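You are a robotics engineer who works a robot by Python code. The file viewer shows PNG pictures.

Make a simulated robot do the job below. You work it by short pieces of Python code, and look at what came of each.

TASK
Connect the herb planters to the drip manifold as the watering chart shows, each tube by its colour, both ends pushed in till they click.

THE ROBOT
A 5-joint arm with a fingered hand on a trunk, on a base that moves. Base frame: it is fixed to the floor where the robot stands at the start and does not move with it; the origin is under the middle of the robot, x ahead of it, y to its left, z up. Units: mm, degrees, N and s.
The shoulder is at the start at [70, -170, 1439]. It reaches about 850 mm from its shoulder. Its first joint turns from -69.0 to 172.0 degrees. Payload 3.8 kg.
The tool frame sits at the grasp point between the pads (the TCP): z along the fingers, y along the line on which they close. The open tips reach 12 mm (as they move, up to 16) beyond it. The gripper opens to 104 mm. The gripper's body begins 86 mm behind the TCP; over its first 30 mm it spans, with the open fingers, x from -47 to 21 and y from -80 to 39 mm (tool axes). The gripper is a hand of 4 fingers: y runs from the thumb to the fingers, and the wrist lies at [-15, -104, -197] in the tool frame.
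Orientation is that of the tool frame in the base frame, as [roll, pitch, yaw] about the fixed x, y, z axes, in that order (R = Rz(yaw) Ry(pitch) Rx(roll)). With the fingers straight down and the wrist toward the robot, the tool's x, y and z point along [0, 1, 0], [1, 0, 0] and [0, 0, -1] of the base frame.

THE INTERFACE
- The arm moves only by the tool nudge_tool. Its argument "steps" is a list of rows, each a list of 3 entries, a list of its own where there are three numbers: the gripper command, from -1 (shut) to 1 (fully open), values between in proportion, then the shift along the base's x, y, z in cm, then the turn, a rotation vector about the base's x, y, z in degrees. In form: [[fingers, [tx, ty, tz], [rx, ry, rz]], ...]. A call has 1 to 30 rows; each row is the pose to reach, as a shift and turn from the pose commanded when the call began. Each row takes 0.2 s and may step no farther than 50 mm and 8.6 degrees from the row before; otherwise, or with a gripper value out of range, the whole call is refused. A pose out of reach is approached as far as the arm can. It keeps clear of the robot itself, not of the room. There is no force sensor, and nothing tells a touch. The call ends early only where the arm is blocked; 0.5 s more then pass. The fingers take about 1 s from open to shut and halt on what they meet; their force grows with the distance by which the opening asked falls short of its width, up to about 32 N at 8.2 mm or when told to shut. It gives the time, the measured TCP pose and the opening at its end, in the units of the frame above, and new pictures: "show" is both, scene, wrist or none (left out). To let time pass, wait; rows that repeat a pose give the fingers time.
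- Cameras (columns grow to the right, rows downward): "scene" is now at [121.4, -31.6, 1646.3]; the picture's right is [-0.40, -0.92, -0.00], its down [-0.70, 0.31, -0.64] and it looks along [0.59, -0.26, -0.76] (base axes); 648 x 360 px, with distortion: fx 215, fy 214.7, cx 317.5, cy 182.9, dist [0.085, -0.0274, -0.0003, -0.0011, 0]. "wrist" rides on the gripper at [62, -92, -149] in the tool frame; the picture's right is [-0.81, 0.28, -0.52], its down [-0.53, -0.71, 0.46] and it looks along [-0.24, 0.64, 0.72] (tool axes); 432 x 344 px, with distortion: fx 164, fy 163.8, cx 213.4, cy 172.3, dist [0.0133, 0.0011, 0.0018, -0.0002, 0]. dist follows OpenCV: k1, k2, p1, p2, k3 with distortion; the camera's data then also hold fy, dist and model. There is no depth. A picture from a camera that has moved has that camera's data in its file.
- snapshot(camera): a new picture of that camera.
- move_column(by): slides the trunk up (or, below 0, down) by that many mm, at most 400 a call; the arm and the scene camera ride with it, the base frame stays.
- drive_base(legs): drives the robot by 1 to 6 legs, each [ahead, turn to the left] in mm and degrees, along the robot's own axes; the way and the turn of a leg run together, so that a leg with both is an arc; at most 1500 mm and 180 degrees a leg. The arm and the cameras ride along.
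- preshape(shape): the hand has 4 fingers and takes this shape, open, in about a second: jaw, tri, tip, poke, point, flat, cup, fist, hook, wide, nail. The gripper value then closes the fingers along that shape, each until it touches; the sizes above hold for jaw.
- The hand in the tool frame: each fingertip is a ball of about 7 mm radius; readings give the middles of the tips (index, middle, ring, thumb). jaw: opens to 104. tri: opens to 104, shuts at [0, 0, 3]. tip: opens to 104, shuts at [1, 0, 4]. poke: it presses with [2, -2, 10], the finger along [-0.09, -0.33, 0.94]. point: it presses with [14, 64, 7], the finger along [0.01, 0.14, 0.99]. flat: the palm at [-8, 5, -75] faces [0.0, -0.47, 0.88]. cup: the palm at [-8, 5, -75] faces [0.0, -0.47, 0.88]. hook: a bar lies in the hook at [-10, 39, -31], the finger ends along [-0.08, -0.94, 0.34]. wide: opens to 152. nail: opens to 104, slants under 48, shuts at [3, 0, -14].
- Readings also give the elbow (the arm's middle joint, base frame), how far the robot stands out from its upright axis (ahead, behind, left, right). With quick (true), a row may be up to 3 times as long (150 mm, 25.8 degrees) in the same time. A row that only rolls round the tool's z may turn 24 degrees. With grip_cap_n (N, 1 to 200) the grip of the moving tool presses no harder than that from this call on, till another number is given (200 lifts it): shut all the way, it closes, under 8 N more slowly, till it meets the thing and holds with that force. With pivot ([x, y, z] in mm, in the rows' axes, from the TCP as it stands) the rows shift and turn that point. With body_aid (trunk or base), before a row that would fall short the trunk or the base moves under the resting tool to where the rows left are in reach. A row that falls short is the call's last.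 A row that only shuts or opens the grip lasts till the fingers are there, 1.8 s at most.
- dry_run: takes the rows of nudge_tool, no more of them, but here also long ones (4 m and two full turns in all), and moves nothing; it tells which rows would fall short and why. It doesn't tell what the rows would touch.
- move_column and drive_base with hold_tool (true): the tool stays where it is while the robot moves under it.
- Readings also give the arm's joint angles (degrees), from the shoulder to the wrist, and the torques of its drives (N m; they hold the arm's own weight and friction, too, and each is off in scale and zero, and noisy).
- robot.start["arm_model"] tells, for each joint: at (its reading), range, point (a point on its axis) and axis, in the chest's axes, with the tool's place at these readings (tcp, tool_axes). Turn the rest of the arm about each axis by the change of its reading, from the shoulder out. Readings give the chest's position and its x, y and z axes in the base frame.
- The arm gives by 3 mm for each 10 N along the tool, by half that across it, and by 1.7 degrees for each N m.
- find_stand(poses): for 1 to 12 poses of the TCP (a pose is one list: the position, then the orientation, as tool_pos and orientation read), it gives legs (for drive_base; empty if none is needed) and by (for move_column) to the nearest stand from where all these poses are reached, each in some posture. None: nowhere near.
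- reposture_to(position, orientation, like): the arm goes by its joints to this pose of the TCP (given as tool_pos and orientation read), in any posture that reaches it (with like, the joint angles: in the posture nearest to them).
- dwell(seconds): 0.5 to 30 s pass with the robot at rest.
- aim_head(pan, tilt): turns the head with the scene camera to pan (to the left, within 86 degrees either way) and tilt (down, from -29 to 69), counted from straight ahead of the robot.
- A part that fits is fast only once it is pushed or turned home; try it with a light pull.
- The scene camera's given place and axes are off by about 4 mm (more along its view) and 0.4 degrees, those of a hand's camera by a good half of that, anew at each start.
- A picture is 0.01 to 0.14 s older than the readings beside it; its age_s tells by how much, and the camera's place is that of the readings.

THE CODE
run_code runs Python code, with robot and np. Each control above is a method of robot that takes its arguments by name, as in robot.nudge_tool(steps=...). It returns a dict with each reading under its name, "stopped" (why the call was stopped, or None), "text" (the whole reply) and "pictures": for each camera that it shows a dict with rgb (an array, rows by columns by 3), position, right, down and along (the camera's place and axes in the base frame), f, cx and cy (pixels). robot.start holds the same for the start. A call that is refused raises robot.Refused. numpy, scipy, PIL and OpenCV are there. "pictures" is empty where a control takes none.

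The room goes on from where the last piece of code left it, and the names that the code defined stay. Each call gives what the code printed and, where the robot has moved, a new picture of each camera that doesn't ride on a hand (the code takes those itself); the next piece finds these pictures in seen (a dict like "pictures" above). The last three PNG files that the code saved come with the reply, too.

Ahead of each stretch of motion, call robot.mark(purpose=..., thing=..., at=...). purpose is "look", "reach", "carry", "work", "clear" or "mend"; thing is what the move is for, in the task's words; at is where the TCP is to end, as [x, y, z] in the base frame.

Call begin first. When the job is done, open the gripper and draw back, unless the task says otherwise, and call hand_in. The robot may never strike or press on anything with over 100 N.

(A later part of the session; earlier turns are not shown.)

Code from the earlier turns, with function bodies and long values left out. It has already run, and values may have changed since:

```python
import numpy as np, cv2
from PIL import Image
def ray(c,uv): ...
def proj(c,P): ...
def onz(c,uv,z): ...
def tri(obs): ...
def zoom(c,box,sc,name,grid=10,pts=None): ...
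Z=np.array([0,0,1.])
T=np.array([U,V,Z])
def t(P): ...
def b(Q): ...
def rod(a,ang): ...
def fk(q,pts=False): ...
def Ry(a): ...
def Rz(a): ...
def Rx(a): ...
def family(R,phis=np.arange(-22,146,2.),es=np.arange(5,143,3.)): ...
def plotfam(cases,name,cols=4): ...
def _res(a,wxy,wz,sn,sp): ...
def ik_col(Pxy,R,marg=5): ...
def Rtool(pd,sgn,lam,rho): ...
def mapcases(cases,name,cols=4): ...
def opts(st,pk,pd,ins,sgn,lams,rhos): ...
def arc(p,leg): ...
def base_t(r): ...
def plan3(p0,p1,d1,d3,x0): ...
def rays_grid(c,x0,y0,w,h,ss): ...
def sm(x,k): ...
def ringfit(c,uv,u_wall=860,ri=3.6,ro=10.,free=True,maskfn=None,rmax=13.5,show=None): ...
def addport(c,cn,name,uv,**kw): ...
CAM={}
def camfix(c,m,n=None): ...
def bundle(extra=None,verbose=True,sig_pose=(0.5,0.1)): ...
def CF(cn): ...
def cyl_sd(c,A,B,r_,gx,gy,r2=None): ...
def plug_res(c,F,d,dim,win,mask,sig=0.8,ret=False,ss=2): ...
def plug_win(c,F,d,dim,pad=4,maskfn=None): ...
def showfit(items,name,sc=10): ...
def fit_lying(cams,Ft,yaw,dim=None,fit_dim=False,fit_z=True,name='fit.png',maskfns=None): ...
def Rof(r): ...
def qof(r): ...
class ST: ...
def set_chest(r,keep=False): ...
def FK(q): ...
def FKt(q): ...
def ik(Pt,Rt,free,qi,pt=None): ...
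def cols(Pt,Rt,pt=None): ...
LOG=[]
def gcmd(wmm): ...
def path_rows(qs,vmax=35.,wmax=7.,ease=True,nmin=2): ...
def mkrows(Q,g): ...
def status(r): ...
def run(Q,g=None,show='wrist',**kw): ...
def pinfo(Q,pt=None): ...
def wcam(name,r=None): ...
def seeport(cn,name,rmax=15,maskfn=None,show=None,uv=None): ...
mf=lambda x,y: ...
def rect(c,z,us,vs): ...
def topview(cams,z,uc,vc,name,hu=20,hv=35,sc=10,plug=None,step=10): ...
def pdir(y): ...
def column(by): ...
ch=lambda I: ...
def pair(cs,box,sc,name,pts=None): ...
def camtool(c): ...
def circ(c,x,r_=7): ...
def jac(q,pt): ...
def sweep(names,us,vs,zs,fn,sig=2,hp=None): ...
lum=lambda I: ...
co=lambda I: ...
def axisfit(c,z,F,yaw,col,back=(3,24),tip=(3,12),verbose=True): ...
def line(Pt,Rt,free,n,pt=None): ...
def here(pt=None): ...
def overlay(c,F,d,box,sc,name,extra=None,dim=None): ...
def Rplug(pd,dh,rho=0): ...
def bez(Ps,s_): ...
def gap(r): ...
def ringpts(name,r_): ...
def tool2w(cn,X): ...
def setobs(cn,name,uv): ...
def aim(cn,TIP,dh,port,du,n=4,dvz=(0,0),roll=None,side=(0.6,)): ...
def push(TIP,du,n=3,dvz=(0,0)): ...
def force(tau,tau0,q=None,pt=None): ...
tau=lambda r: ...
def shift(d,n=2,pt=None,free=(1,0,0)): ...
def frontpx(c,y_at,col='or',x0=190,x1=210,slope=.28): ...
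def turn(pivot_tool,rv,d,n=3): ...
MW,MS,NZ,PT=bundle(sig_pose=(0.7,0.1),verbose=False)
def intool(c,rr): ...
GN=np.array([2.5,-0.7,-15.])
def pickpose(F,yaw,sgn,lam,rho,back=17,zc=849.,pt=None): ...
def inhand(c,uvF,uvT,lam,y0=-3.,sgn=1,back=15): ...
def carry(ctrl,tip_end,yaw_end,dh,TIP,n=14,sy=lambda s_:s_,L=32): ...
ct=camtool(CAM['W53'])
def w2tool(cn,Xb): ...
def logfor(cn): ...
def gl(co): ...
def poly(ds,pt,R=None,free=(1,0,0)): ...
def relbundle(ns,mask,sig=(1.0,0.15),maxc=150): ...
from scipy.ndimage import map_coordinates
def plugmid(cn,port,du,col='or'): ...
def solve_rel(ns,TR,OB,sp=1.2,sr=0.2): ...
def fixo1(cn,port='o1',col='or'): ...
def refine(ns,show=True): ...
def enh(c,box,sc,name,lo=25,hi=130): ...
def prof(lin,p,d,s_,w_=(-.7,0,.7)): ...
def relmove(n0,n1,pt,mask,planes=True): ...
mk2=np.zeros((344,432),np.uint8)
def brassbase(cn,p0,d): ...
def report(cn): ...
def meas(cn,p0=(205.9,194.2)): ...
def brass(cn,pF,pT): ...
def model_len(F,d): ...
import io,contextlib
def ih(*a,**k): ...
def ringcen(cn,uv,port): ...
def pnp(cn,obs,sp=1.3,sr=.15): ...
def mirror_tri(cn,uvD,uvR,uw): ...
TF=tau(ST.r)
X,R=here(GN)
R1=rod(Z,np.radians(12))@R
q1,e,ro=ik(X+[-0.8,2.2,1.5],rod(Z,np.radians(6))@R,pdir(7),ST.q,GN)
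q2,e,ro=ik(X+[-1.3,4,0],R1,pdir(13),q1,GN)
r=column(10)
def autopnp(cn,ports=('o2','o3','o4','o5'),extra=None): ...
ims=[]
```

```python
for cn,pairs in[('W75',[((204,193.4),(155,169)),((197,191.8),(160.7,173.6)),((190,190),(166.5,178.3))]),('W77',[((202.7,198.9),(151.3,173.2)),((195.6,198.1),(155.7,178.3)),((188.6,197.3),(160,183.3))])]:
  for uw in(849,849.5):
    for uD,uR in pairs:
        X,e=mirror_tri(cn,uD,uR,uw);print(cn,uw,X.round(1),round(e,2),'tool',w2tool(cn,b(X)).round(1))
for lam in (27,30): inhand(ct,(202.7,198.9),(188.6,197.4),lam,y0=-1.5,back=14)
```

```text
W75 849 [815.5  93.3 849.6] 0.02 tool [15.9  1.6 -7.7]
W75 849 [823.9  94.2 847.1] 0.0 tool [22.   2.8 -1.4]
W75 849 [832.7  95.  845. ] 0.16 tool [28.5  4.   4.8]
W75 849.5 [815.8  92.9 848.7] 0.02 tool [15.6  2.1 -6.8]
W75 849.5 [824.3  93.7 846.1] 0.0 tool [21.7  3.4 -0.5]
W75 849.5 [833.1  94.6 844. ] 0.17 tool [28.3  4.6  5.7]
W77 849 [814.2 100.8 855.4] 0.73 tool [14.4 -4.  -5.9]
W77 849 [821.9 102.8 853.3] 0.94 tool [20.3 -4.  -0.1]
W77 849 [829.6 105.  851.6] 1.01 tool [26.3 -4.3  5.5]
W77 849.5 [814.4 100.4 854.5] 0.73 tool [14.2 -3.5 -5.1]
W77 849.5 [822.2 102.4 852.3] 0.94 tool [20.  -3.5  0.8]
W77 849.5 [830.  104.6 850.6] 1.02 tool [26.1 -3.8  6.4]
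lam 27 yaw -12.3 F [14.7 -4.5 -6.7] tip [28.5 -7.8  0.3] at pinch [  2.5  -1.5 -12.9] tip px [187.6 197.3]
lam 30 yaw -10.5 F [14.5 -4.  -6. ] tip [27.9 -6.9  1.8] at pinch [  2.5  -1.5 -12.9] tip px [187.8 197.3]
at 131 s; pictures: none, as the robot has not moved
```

```python
def blobline(cn,p0,p1,hw=4.5,ext=3.5,lo=.3):
    lin=(CAM[cn]['rgb']/255.)**2.2;y=lin[...,0]-.6*lin[...,1]-.4*lin[...,2];p0=np.array(p0,float);p1=np.array(p1,float)
    d=(p1-p0)/np.linalg.norm(p1-p0);n_=np.array([-d[1],d[0]]);L_=np.linalg.norm(p1-p0)
    S,N_=np.meshgrid(np.arange(-ext,L_+ext,.25),np.arange(-hw,hw+.01,.25));P_=p0+S[...,None]*d+N_[...,None]*n_
    v_=map_coordinates(y,[P_[...,1],P_[...,0]],order=3);bg=np.percentile(v_,12);v_=(v_-bg)/(np.percentile(v_,96)-bg)
    w_=np.clip((v_-lo)/.25,0,1);col=w_.sum(0);ok=(col>.6*col.max());cen=(w_*N_).sum(0)/np.maximum(col,1e-9)
    a1,a0=np.polyfit(S[0][ok],cen[ok],1);s0,s1=S[0][col>.45*col.max()][[0,-1]]
    return p0+s0*d+(a0+a1*s0)*n_,p0+s1*d+(a0+a1*s1)*n_
def mirror_line(cn,D,Rf,uw=849.3):
    c=CF(cn);o=t(c['position']);o2=o.copy();o2[0]=2*uw-o[0]
    n2=np.cross(T@ray(c,Rf[0])*[-1,1,1],T@ray(c,Rf[1])*[-1,1,1]);out=[]
    for p_ in D:
        d1=T@ray(c,p_);out.append(o+d1*((o2-o)@n2)/(d1@n2))
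    return out
for cn,D0,R0_ in[('W75',((204,193.4),(190,190)),((155,169),(166.5,178.3))),('W77',((202.7,198.9),(188.6,197.3)),((151.3,173.2),(160,183.3))),('W72',((205.7,193.5),(192.3,186)),((146,176.3),(160,177.7)))]:
    D=blobline(cn,*D0,lo=.12);Rf=blobline(cn,*R0_,hw=4);print(cn,np.round(D,1).tolist(),np.round(Rf,1).tolist())
    A9,B9=mirror_line(cn,D,Rf);a9,b9=w2tool(cn,b(A9)),w2tool(cn,b(B9));d9=(b9-a9)/np.linalg.norm(b9-a9)
    print('   line',A9.round(1),B9.round(1),'tool',a9.round(1),b9.round(1),'mid',((a9+b9)/2).round(1),d9.round(2))
    X,e=mirror_tri(cn,np.mean(D,0),np.mean(Rf,0),849.3);print('   centre',X.round(1),round(e,2),w2tool(cn,b(X)).round(1))
F9,d9=ih(ct,(202.7,198.9),(188.6,197.4),30,y0=-1.5,back=14)
Fw,Rw=tool2w('W77',F9);Fm=t(Fw);dm=T@Rw@d9;Fm[0]=2*849.3-Fm[0];dm[0]*=-1
lin=(CAM['W77']['rgb']/255.)**2.2;y=lin[...,0]-.6*lin[...,1]-.4*lin[...,2];c2=CF('W77');c2['rgb']=np.repeat(((y+.006)/.014*255).clip(0,255)[...,None],3,2).astype('uint8')
overlay(c2,b(Fm),b(dm),(135,155,180,198),18,'a.png')
overlay(CF('W77'),Fw,Rw@d9,(180,180,230,215),20,'b.png')
```

```text
W75 [[204.2, 193.5], [192.1, 190.4]] [[155.9, 169.1], [165.7, 177.7]]
   line [816.3  91.7 846.2] [829.9  94.8 846. ] tool [14.6  3.6 -4.7] [26.7  3.5  2.5] mid [20.6  3.5 -1.1] [ 0.86 -0.    0.51]
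   centre [823.3  93.  845.5] 0.15 [20.4  3.9 -0.5]
W77 [[202.5, 198.8], [189.3, 197.4]] [[151.1, 173.4], [160.2, 182.4]]
   line [813.5 102.2 858.4] [829.  104.7 851.3] tool [15.6 -5.7 -8.6] [25.6 -4.1  5.3] mid [20.6 -4.9 -1.6] [0.58 0.09 0.81]
   centre [821.8 102.5 852.8] 0.6 [19.9 -3.7  0.2]
W72 [[205.9, 194.1], [192.3, 186.2]] [[142.5, 175.9], [159.7, 177.5]]
   line [813.6  92.3 859.4] [831.7  84.8 854.7] tool [ 16.4  -3.4 -15.9] [29.8  4.6 -3.3] mid [23.1  0.6 -9.6] [0.66 0.4  0.63]
   centre [821.8  90.  859.3] 0.34 [ 23.5  -1.  -11.9]
at 131 s; pictures: a.png, b.png
```

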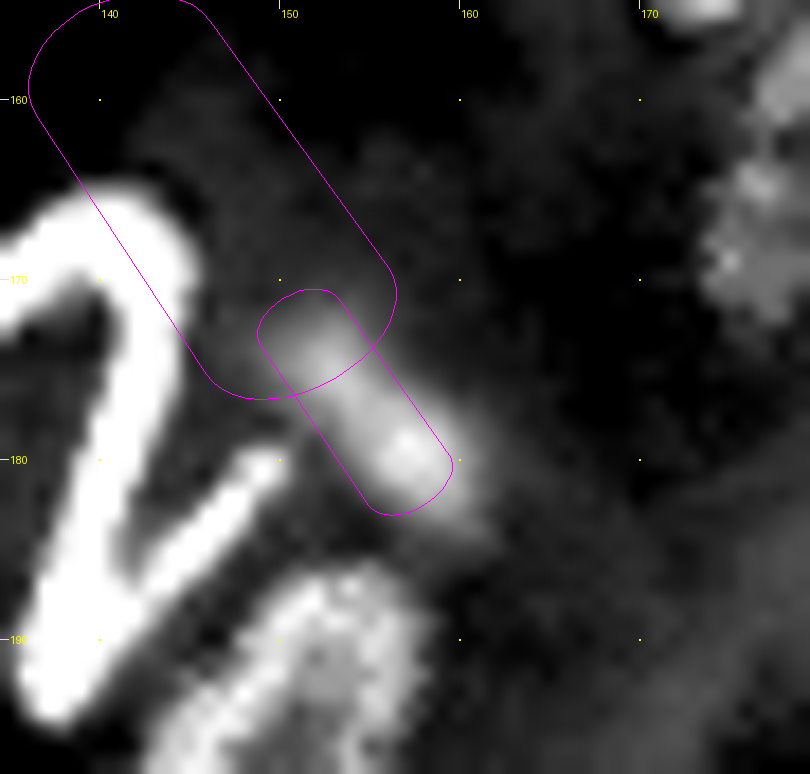

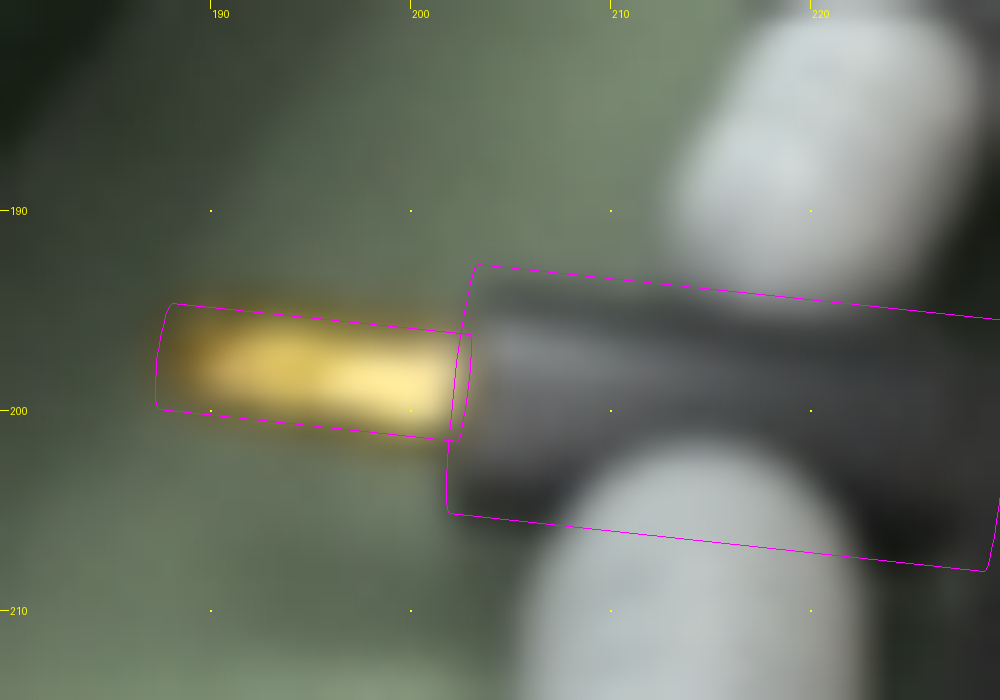

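```python
r=run([ST.q],-1,grip_cap_n=14);print(gap(r));c=wcam('W78',r)
autopnp('W78')
pair([CAM['W77'],CAM['W78']],(180,180,235,222),15,'b.png')
ims=[]
for cn in['W77','W78']:
    lin=(CAM[cn]['rgb']/255.)**2.2;y=lin[...,0]-.6*lin[...,1]-.4*lin[...,2];c2=dict(CAM[cn]);c2['rgb']=np.repeat(((y+.006)/.014*255).clip(0,255)[...,None],3,2).astype('uint8');zoom(c2,(140,158,180,198),15,'a.png');ims.append(np.array(Image.open('a.png')))
Image.fromarray(np.hstack(ims)).save('a.png')
```

```text
t 131.2 stop None | tcp [804.8  94.  843.5] err [-1.   0.4 -2.7] rot err [ 0.25  0.04 -0.05] | w 7.3 tips [2.9, 10.2, -13.7] [1.7, -14.9, -15.1]
   q [-32.2  51.7  56.8 -20.5 148. ] dq [-0.63  0.27  0.71 -0.18  0.77] tau [-1.41 13.3   0.58 -0.15 -0.03]
25.1
W78 [ 0.07 -0.66 -0.96  0.09  0.02 -0.02] res px [ 0.04  0.03 -0.05 -0.02 -0.08  0.18  0.1  -0.25] [ 767.4  167.7 1011. ]
at 131 s; pictures: scene, b.png, a.png
```

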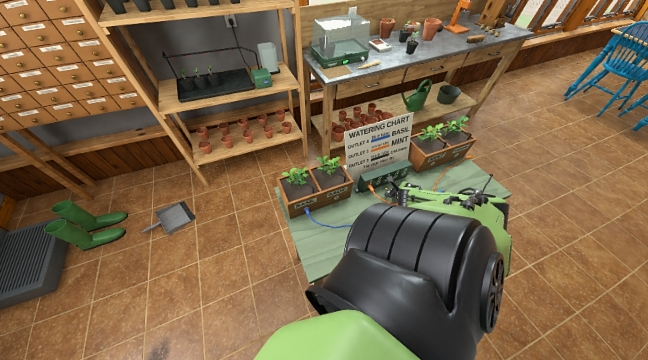

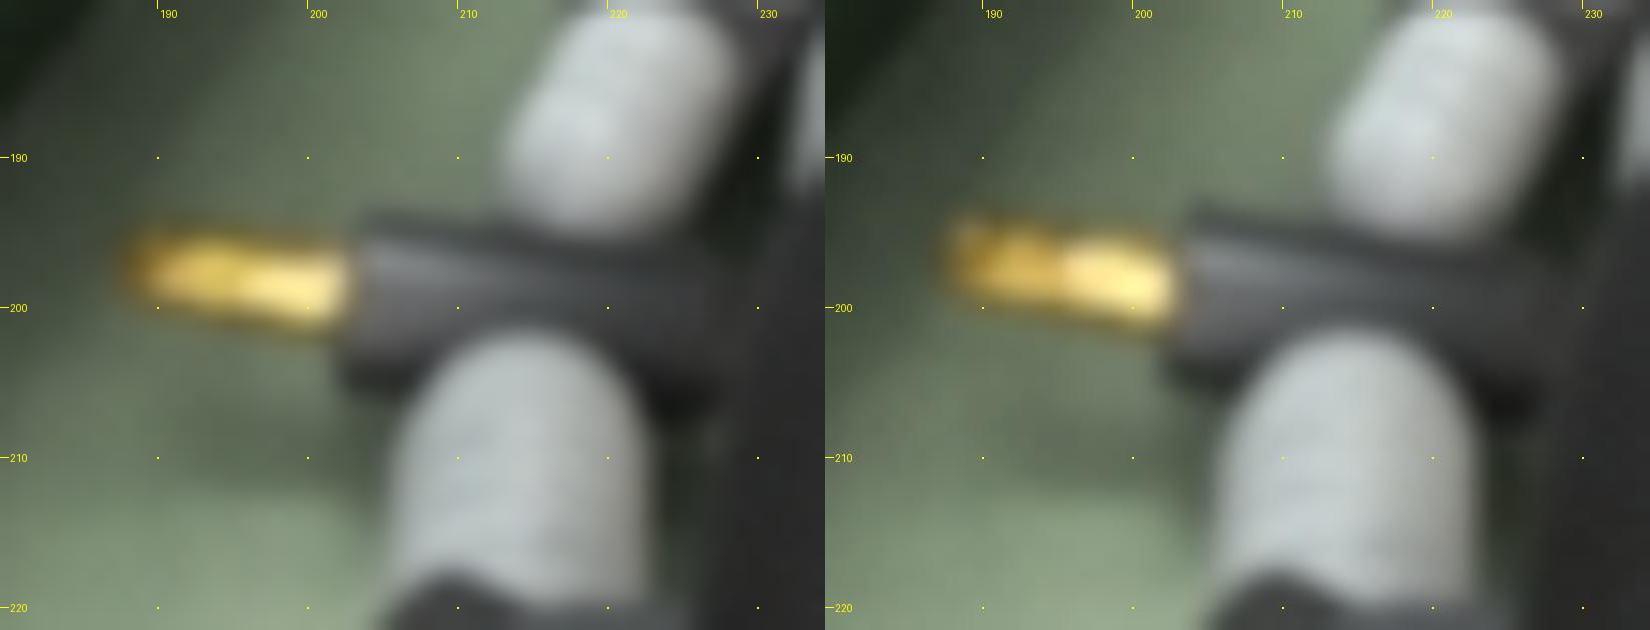

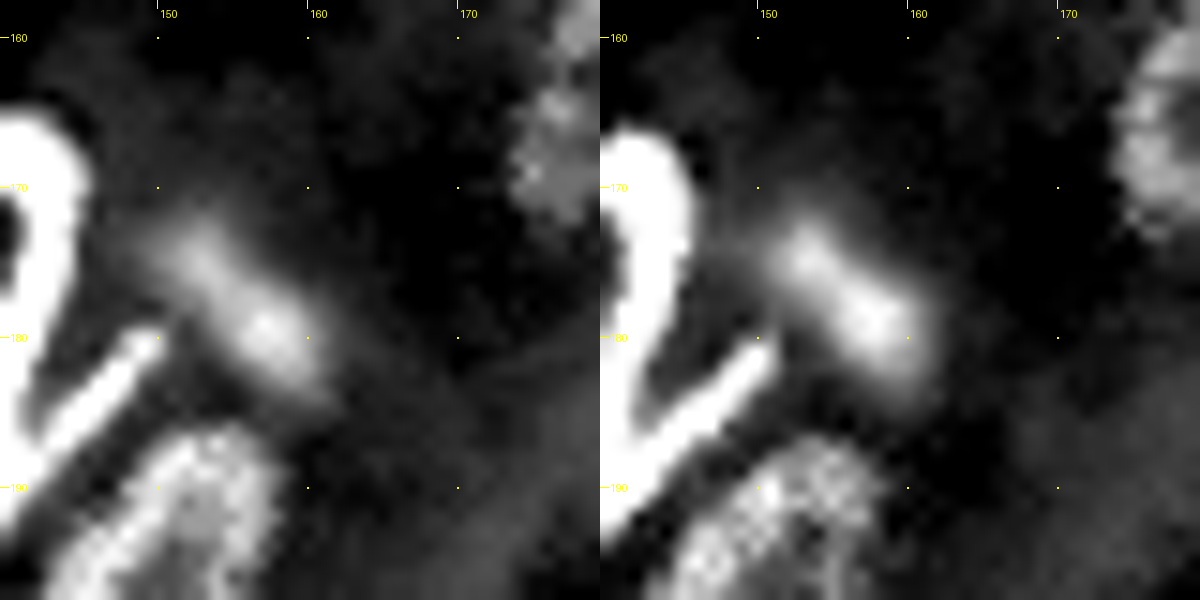

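```python
F,dh=inhand(ct,(202.6,199.0),(188.3,196.9),32,y0=-1.2,back=14);TIP=F+dh*15.8;print('brass centre',(F+7.9*dh).round(1))
Xw=t(tool2w('W78',TIP)[0]);print(Xw.round(1))
by=round(879.4-Xw[2]-0.5);r=column(by);wcam('W79');autopnp('W79')
Q=aim('W79',TIP,dh,'o3',-9,n=4,side=(.8,));pinfo(Q,TIP)
r=run(Q,-1,grip_cap_n=14);c=wcam('W80',r);print(gap(r));TF=tau(r)
autopnp('W80')
Xw,Rw=tool2w('W80',TIP);print(t(Xw).round(1),(T@Rw@dh).round(3))
overlay(CF('W80'),tool2w('W80',F)[0],Rw@dh,(160,170,225,220),18,'a.png',extra=[ringpts('o3',11)])
enh(c,(160,175,215,215),22,'b.png')
```

```text
lam 32 yaw -6.6 F [13.8 -2.8 -3.7] tip [27.1 -4.6  4.6] at pinch [  2.   -1.2 -11.1] tip px [188.2 196.9]
brass centre [20.4 -3.7  0.4]
[830.2 104.9 853.3]
t 132.2 stop None | tcp [804.8  94.2 868.6] err [-1.   0.6 -3.6] rot err [ 0.25  0.04 -0.05] | w 7.3 tips [2.9, 10.2, -13.7] [1.9, -13.2, -15.2]
   q [-31.5  51.2  55.9 -20.1 147.3] dq [ 0.07 -0.23 -0.19  0.22  0.07] tau [-1.590e+00  1.359e+01  6.700e-01 -2.300e-01  1.000e-02]
   chest [500.9, 458.1, 1451.0] [ 499.7  458.4 1450.5]
W79 [-0.11 -0.14 -0.14  0.02  0.02  0.02] res px [ 0.08 -0.1  -0.19  0.22  0.   -0.08  0.12 -0.05] [ 767.1  167.4 1037.2]
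tip [829.8 104.7 879.4] dir [ 0.941  0.336 -0.021] -> [840.   88.  879.4]
[833.  98. 882.] x [0.86 0.07 0.5 ] y [ 0.12 -0.99 -0.06] q [-30.  51.  57. -27. 150.]
[835.  93. 882.] x [ 0.86 -0.01  0.51] y [ 0.01 -1.   -0.04] q [-28.  50.  58. -34. 152.]
[838.  88. 882.] x [ 0.85 -0.09  0.52] y [-0.09 -1.   -0.03] q [-25.  49.  57. -39. 154.]
[840.  86. 882.] x [ 0.84 -0.11  0.52] y [-0.11 -0.99 -0.02] q [-24.  48.  57. -40. 154.]
t 133.3 stop None | tcp [813.6  85.5 868. ] err [-0.8  0.5 -3.8] rot err [0.05 0.18 0.12] | w 7.2 tips [2.9, 10.2, -13.7] [1.9, -13.2, -15.2]
   q [-23.6  48.3  56.3 -40.1 154. ] dq [ 0.12 -0.18 -0.39  0.33 -0.25] tau [-0.15 13.45  1.01 -0.32 -0.07]
23.4
W80 [-0.53 -0.22  0.64  0.01 -0.    0.02] res px [ 0.02 -0.04 -0.09 -0.26 -0.03  0.63  0.09 -0.32] [ 800.2  176.3 1030. ]
[840.7  86.8 878. ] [ 1.     0.    -0.006]
at 133 s; pictures: scene, a.png, b.png
```

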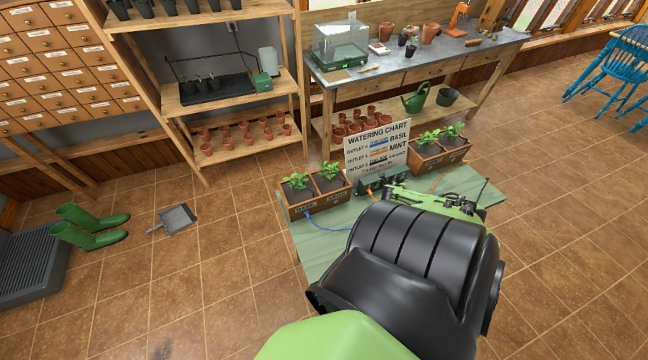

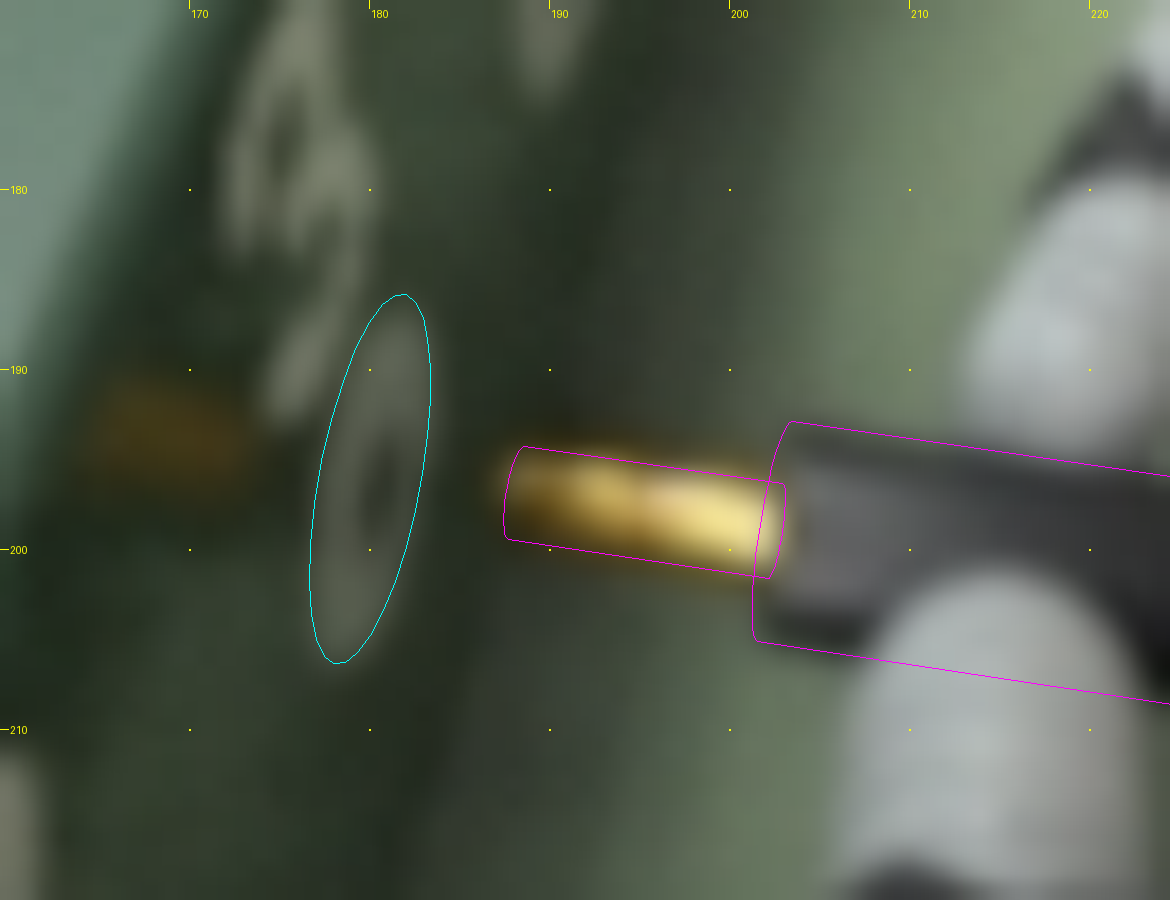

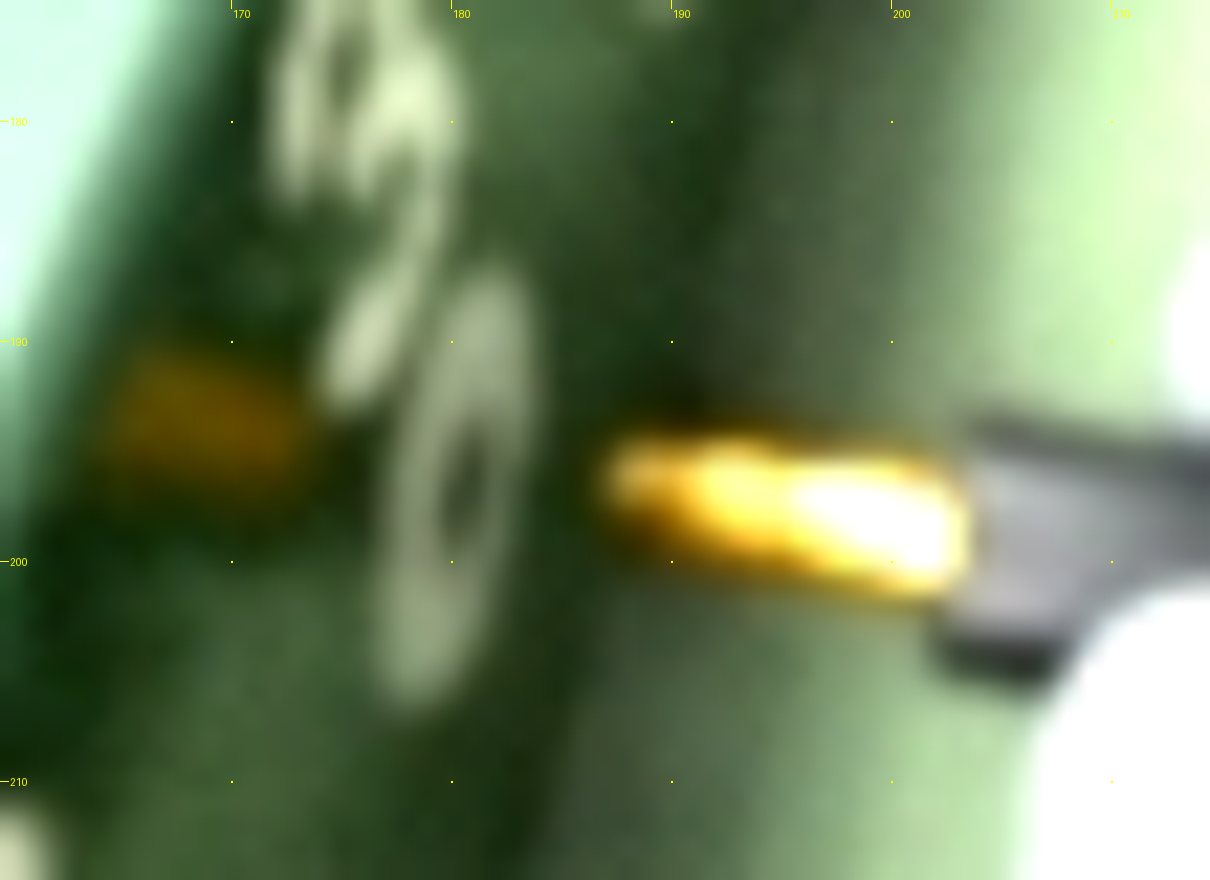

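```python
robot.mark(purpose='work',thing='black tube, left plug into outlet 3',at=b([832,86,869]).round().tolist())
Q=poly([[3,1.2,0.9],[6,1.3,1.0],[9,1.4,1.1],[12,1.5,1.2]],TIP)
r=run(Q,-1,grip_cap_n=14);c=wcam('W81',r);print(gap(r));force(tau(r),TF)
relmove('W80','W81',TIP,mk2)
Xw,Rw=tool2w('W81',TIP);print(t(Xw).round(1))
overlay(CF('W81'),b(PT['o3']+[-15.8,0,0]),b([1,0,0]),(160,170,225,220),18,'a.png',extra=[ringpts('o3',11)])
```

```text
t 134.6 stop None | tcp [822.7  87.8 871.7] err [-3.7  1.4 -1.3] rot err [ 0.19 -0.    0.12] | w 6.9 tips [2.9, 10.2, -13.7] [1.9, -13.2, -15.2]
   q [-21.4  48.1  55.  -40.3 152.3] dq [-0.47 -0.08  0.29  0.2   0.25] tau [ 1.75 15.9   2.44  0.23  0.05]
23.4
F on hand [-2.1 -1.5 -3.6] +- [2.  1.7 2.5] resid [-0.13  0.19  0.02 -0.   -0.02]
109 near 80 far 23 med res px 0.23 moved [7.77 1.3  1.19]
[848.5  88.1 879.2]
at 135 s; pictures: scene, a.png
```

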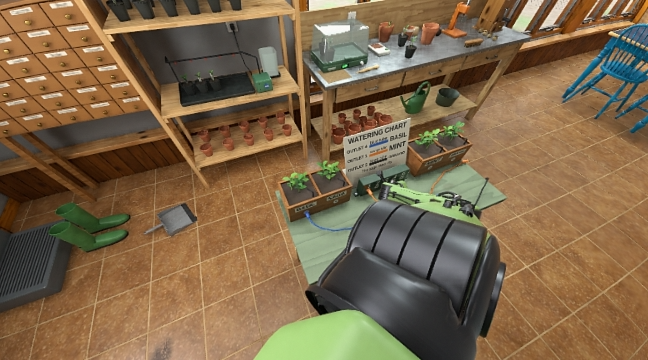

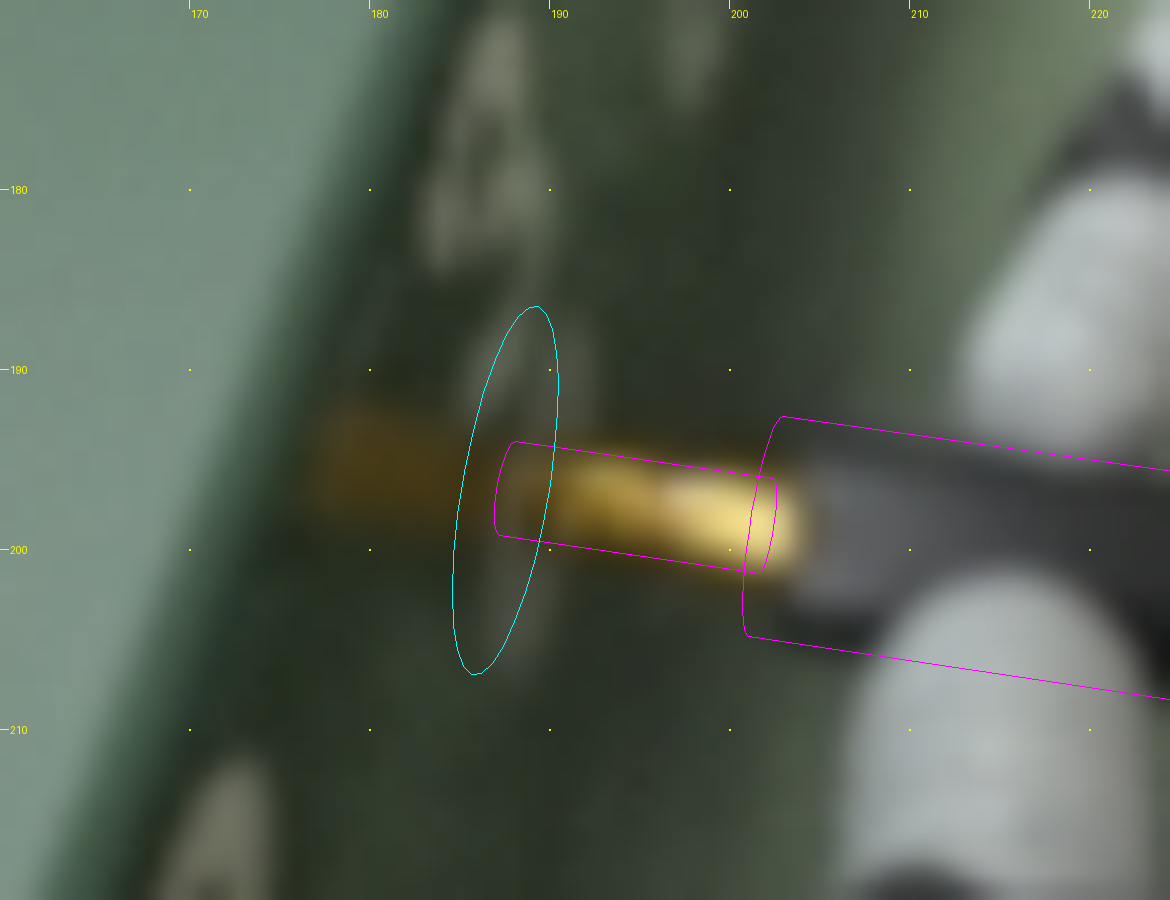

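```python
autopnp('W81',ports=('o2','o4','o5'));print(t(tool2w('W81',TIP)[0]).round(1))
Q=turn(TIP,[0,0,-2],[4,0.4,0.4],2)
r=run(Q,-1,grip_cap_n=16);c=wcam('W82',r);print(gap(r));force(tau(r),TF)
autopnp('W82',ports=('o2','o4','o5'));print(t(tool2w('W82',TIP)[0]).round(1))
overlay(CF('W82'),b(PT['o3']+[-15.8,0,0]),b([1,0,0]),(160,170,225,220),18,'a.png',extra=[ringpts('o3',11)])
```

```text
W81 [-1.    0.47  1.09  0.02 -0.02  0.01] res px [ 0.03 -0.21 -0.24  0.82  0.18 -0.58] [ 808.8  178.9 1030.9]
[849.9  89.  879.3]
t 135.6 stop None | tcp [825.6  88.1 871.3] err [-4.8  0.4 -2.1] rot err [ 0.28  0.13 -0.04] | w 6.1 tips [8.1, 9.2, -13.8] [1.0, -13.3, -14.9]
   q [-19.7  47.6  54.2 -42.3 152.3] dq [-0.59 -0.12  0.1   0.38  0.4 ] tau [ 3.64 17.34  3.63  0.71  0.13]
22.5
F on hand [-4.1 -2.6 -5.7] +- [1.9 1.6 2.3] resid [ 0.11  0.13  0.03 -0.01 -0.02]
W82 [-1.36  2.58  3.71  0.05  0.08  0.1 ] res px [-0.11 -0.77 -0.26  3.26  0.39 -2.35] [ 815.3  179.2 1025.6]
[852.6  86.7 874.6]
at 136 s; pictures: scene, a.png
```

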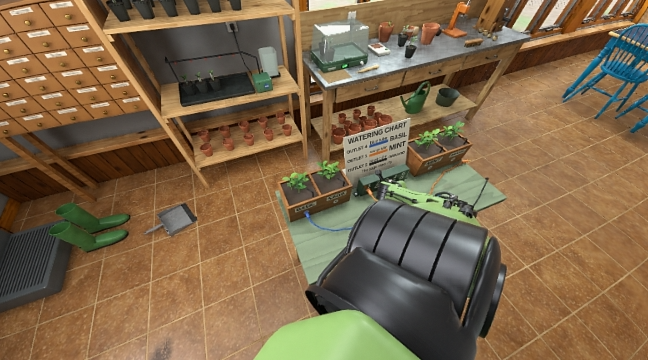

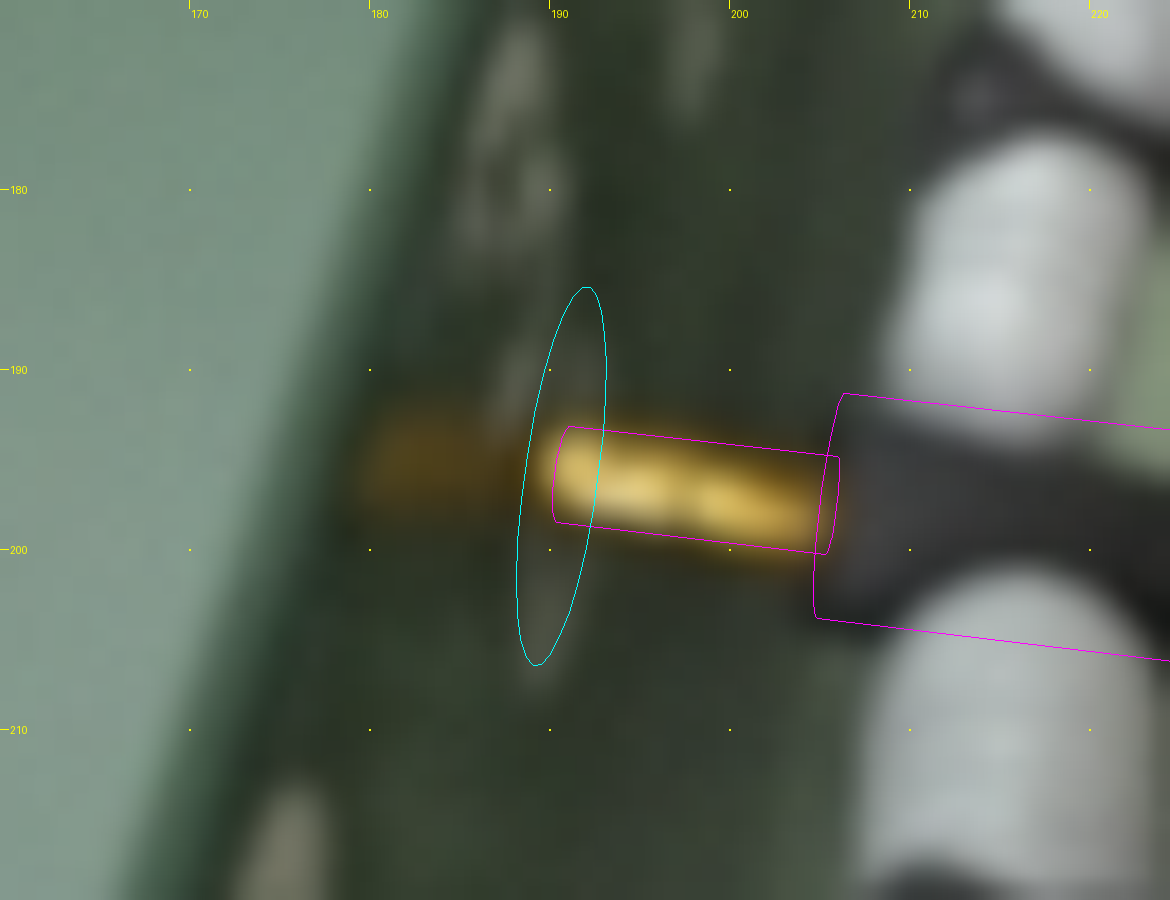

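```python
robot.mark(purpose='mend',thing='black tube, left plug: line it up with outlet 3 again',at=b([814,85,868]).round().tolist())
e,i80=logfor('W80');q80=[L[0] for L in LOG if abs(L[3]['time_s']-133.3)<.06][0];P,R=FKt(q80);X80=P+R@TIP;print(X80,q80)
Q=line(X80+[-1.5,0,0],R,[1,0,0],[.6,1.],TIP)+[q80]
r=run(Q,-1,grip_cap_n=14);c=wcam('W83',r);print(gap(r));force(tau(r),TF)
ims=[]
for cn in['W80','W83']:
    enh(CAM[cn],(160,175,225,215),14,'a.png',20,170);ims.append(np.array(Image.open('a.png')))
Image.fromarray(np.vstack(ims)).save('a.png')
autopnp('W83');print(t(tool2w('W83',TIP)[0]).round(1))
```

```text
[840.18577947  86.45780733 882.17881209] [-23.71641021  48.48239945  56.68938519 -40.43253493 154.25482366]
t 137.1 stop None | tcp [814.3  86.5 868.9] err [-0.1  1.5 -2.9] rot err [0.21 0.05 0.03] | w 6.1 tips [4.2, 9.4, -13.2] [3.8, -13.3, -14.4]
   q [-23.7  48.3  56.6 -40.2 154.3] dq [ 0.02 -0.18 -0.09  0.23  0.05] tau [ 0.18 13.28  1.1  -0.27 -0.02]
22.700000000000003
F on hand [-0.1 -0.2 -0.4] +- [2.  1.6 2.5] resid [ 0.17 -0.35 -0.05  0.    0.04]
W83 [-0.07  0.63  0.14  0.01  0.06  0.06] res px [-0.02 -0.2  -0.13  0.19 -0.01  0.48  0.21 -0.45] [ 800.4  177.  1030.4]
[841.3  87.8 878.3]
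at 137 s; pictures: scene, a.png
```

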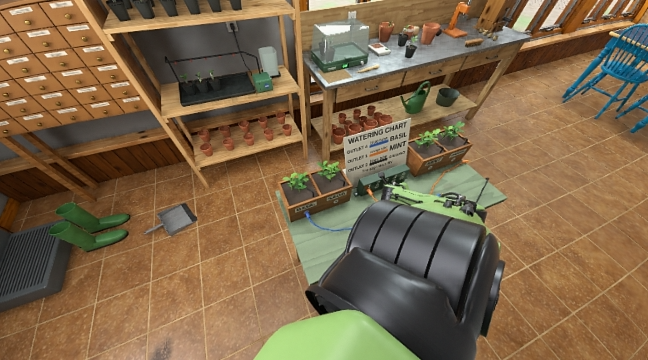

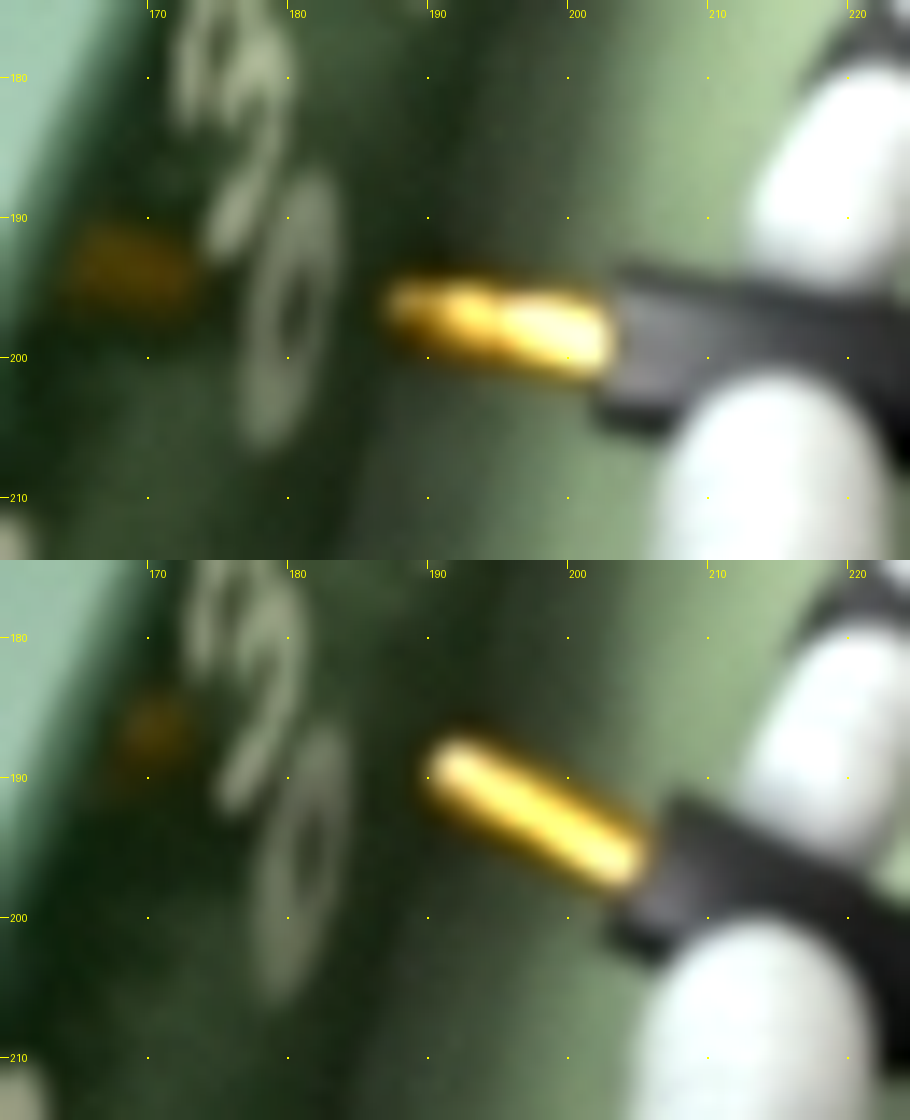

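```python
B_,E_,L_,an=brass('W83',(204.7,196.3),(190.3,188.6));print(B_,E_,L_,an)
cp=np.array(ct['position']);print('W80 model dist',np.linalg.norm(TIP-cp).round(1))
for cn,uD,uR in[('W80',(187.7,196.8),(173.2,194.5)),('W83',(190.4,188.7),(173.2,186.3))]:
    X,e=mirror_tri(cn,uD,uR,849.3);print(cn,X.round(1),round(e,2),np.linalg.norm(w2tool(cn,b(X))-cp).round(1))
for lam in(8,12,16,20):
    F9,d9=inhand(ct,(204.7,196.3),(190.4,188.7),lam,y0=-1.6,back=12.5);print('   dist',np.linalg.norm(F9+15.8*d9-cp).round(1),model_len(F9,d9))
zoom(CAM['W83'],(183,180,233,220),24,'a.png')
```

```text
[204.60463248 196.05420277] [191.35076005 189.13774664] 14.950000000000212 27.557542227792993
W80 model dist 181.0
W80 [841.2  86.9 878.3] 0.13 180.8
W83 [839.8  81.7 885.4] 0.06 178.0
lam 8 yaw 1.4 F [14.1 -1.3 -8. ] tip [29.8 -0.9 -5.8] at pinch [ 1.7 -1.6 -9.7] tip px [191.5 189.3]
   dist 173.7 (np.float64(15.49), np.float64(-0.147))
lam 12 yaw 3.9 F [13.8 -0.7 -7.2] tip [29.2  0.3 -3.9] at pinch [ 1.6 -1.6 -9.7] tip px [191.5 189.3]
   dist 176.0 (np.float64(15.14), np.float64(-0.065))
lam 16 yaw 6.4 F [13.5 -0.2 -6.3] tip [28.6  1.5 -2. ] at pinch [ 1.6 -1.6 -9.7] tip px [191.7 189.4]
   dist 178.3 (np.float64(14.84), np.float64(0.017))
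lam 20 yaw 8.8 F [13.3  0.3 -5.5] tip [27.9  2.7 -0.2] at pinch [ 1.7 -1.6 -9.7] tip px [191.9 189.5]
   dist 180.6 (np.float64(14.22), np.float64(0.097))
at 137 s; pictures: a.png
```

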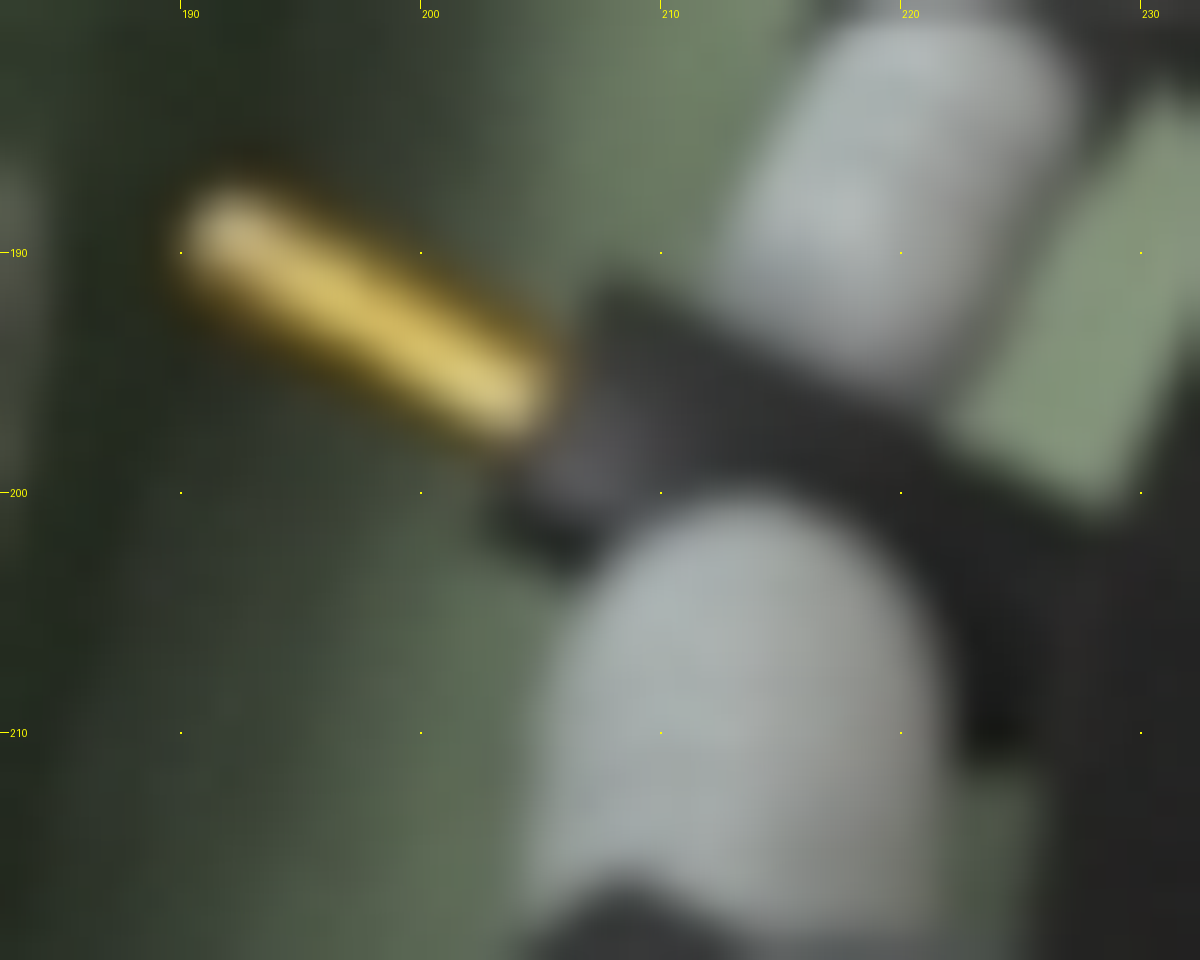

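```python
F,dh=ih(ct,(204.7,196.3),(190.4,188.7),13.5,y0=-1.9,back=12.5);TIP=F+dh*15.8;print(TIP,np.linalg.norm(TIP-cp),dh)
Q=aim('W83',TIP,dh,'o3',-8,n=4,side=(1.,));q_=ST.q.copy();ST.q=Q[-1];Q+=poly([[3,0,0]],TIP);ST.q=q_;pinfo(Q,TIP)
r=run(Q,-1,grip_cap_n=14);c=wcam('W84',r);print(gap(r));TF=tau(r)
def tips(cn,r): print('tip: cam',t(tool2w(cn,TIP)[0]).round(1),'tcp',(t(r['tool_pos'])+T@Rof(r)@TIP).round(1),'joints',(lambda P,R:(P+R@TIP).round(1))(*FKt(qof(r))),'cmd',here(TIP)[0].round(1))
tips('W84',r)
overlay(CF('W84'),b(PT['o1']),b([1,0,0]),(95,130,235,320),6,'a.png',extra=[ringpts(n,11) for n in ['o1','o2','o3','o4','o5']])
enh(c,(165,168,215,208),22,'b.png')
```

```text
[29.18251428  0.48262445 -3.62971018] 176.2941442917157 [0.9689176  0.08419168 0.23261653]
tip [838.2  82.8 886.2] dir [ 0.93  -0.201  0.307] -> [841.   88.  879.4]
[838.  83. 888.] x [ 0.89 -0.04  0.46] y [-0.06 -1.    0.04] q [-23.  48.  57. -43. 147.]
[839.  84. 887.] x [0.92 0.02 0.38] y [-0.01 -1.    0.1 ] q [-21.  48.  56. -46. 141.]
[839.  85. 885.] x [0.95 0.08 0.3 ] y [ 0.04 -0.99  0.14] q [-20.  48.  56. -49. 134.]
[840.  87. 883.] x [0.97 0.13 0.21] y [ 0.09 -0.98  0.18] q [-18.  48.  55. -51. 127.]
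[843.  87. 883.] x [0.97 0.13 0.21] y [ 0.09 -0.98  0.18] q [-17.  48.  54. -51. 126.]
t 138.4 stop None | tcp [814.5  84.  870.7] err [-0.9  1.1 -2.8] rot err [ 0.25  0.13 -0.21] | w 6.1 tips [4.2, 9.4, -13.2] [4.4, -14.1, -14.0]
   q [-16.7  47.7  54.1 -50.9 126.1] dq [ 0.11 -0.16 -0.16  0.05  0.03] tau [ 0.79 14.94  1.39 -0.23  0.05]
23.5
tip: cam [841.6  88.1 879.6] tcp [842.   87.6 880.5] joints [842.2  87.2 882. ] cmd [842.9  86.7 883.3]
at 138 s; pictures: scene, a.png, b.png
```

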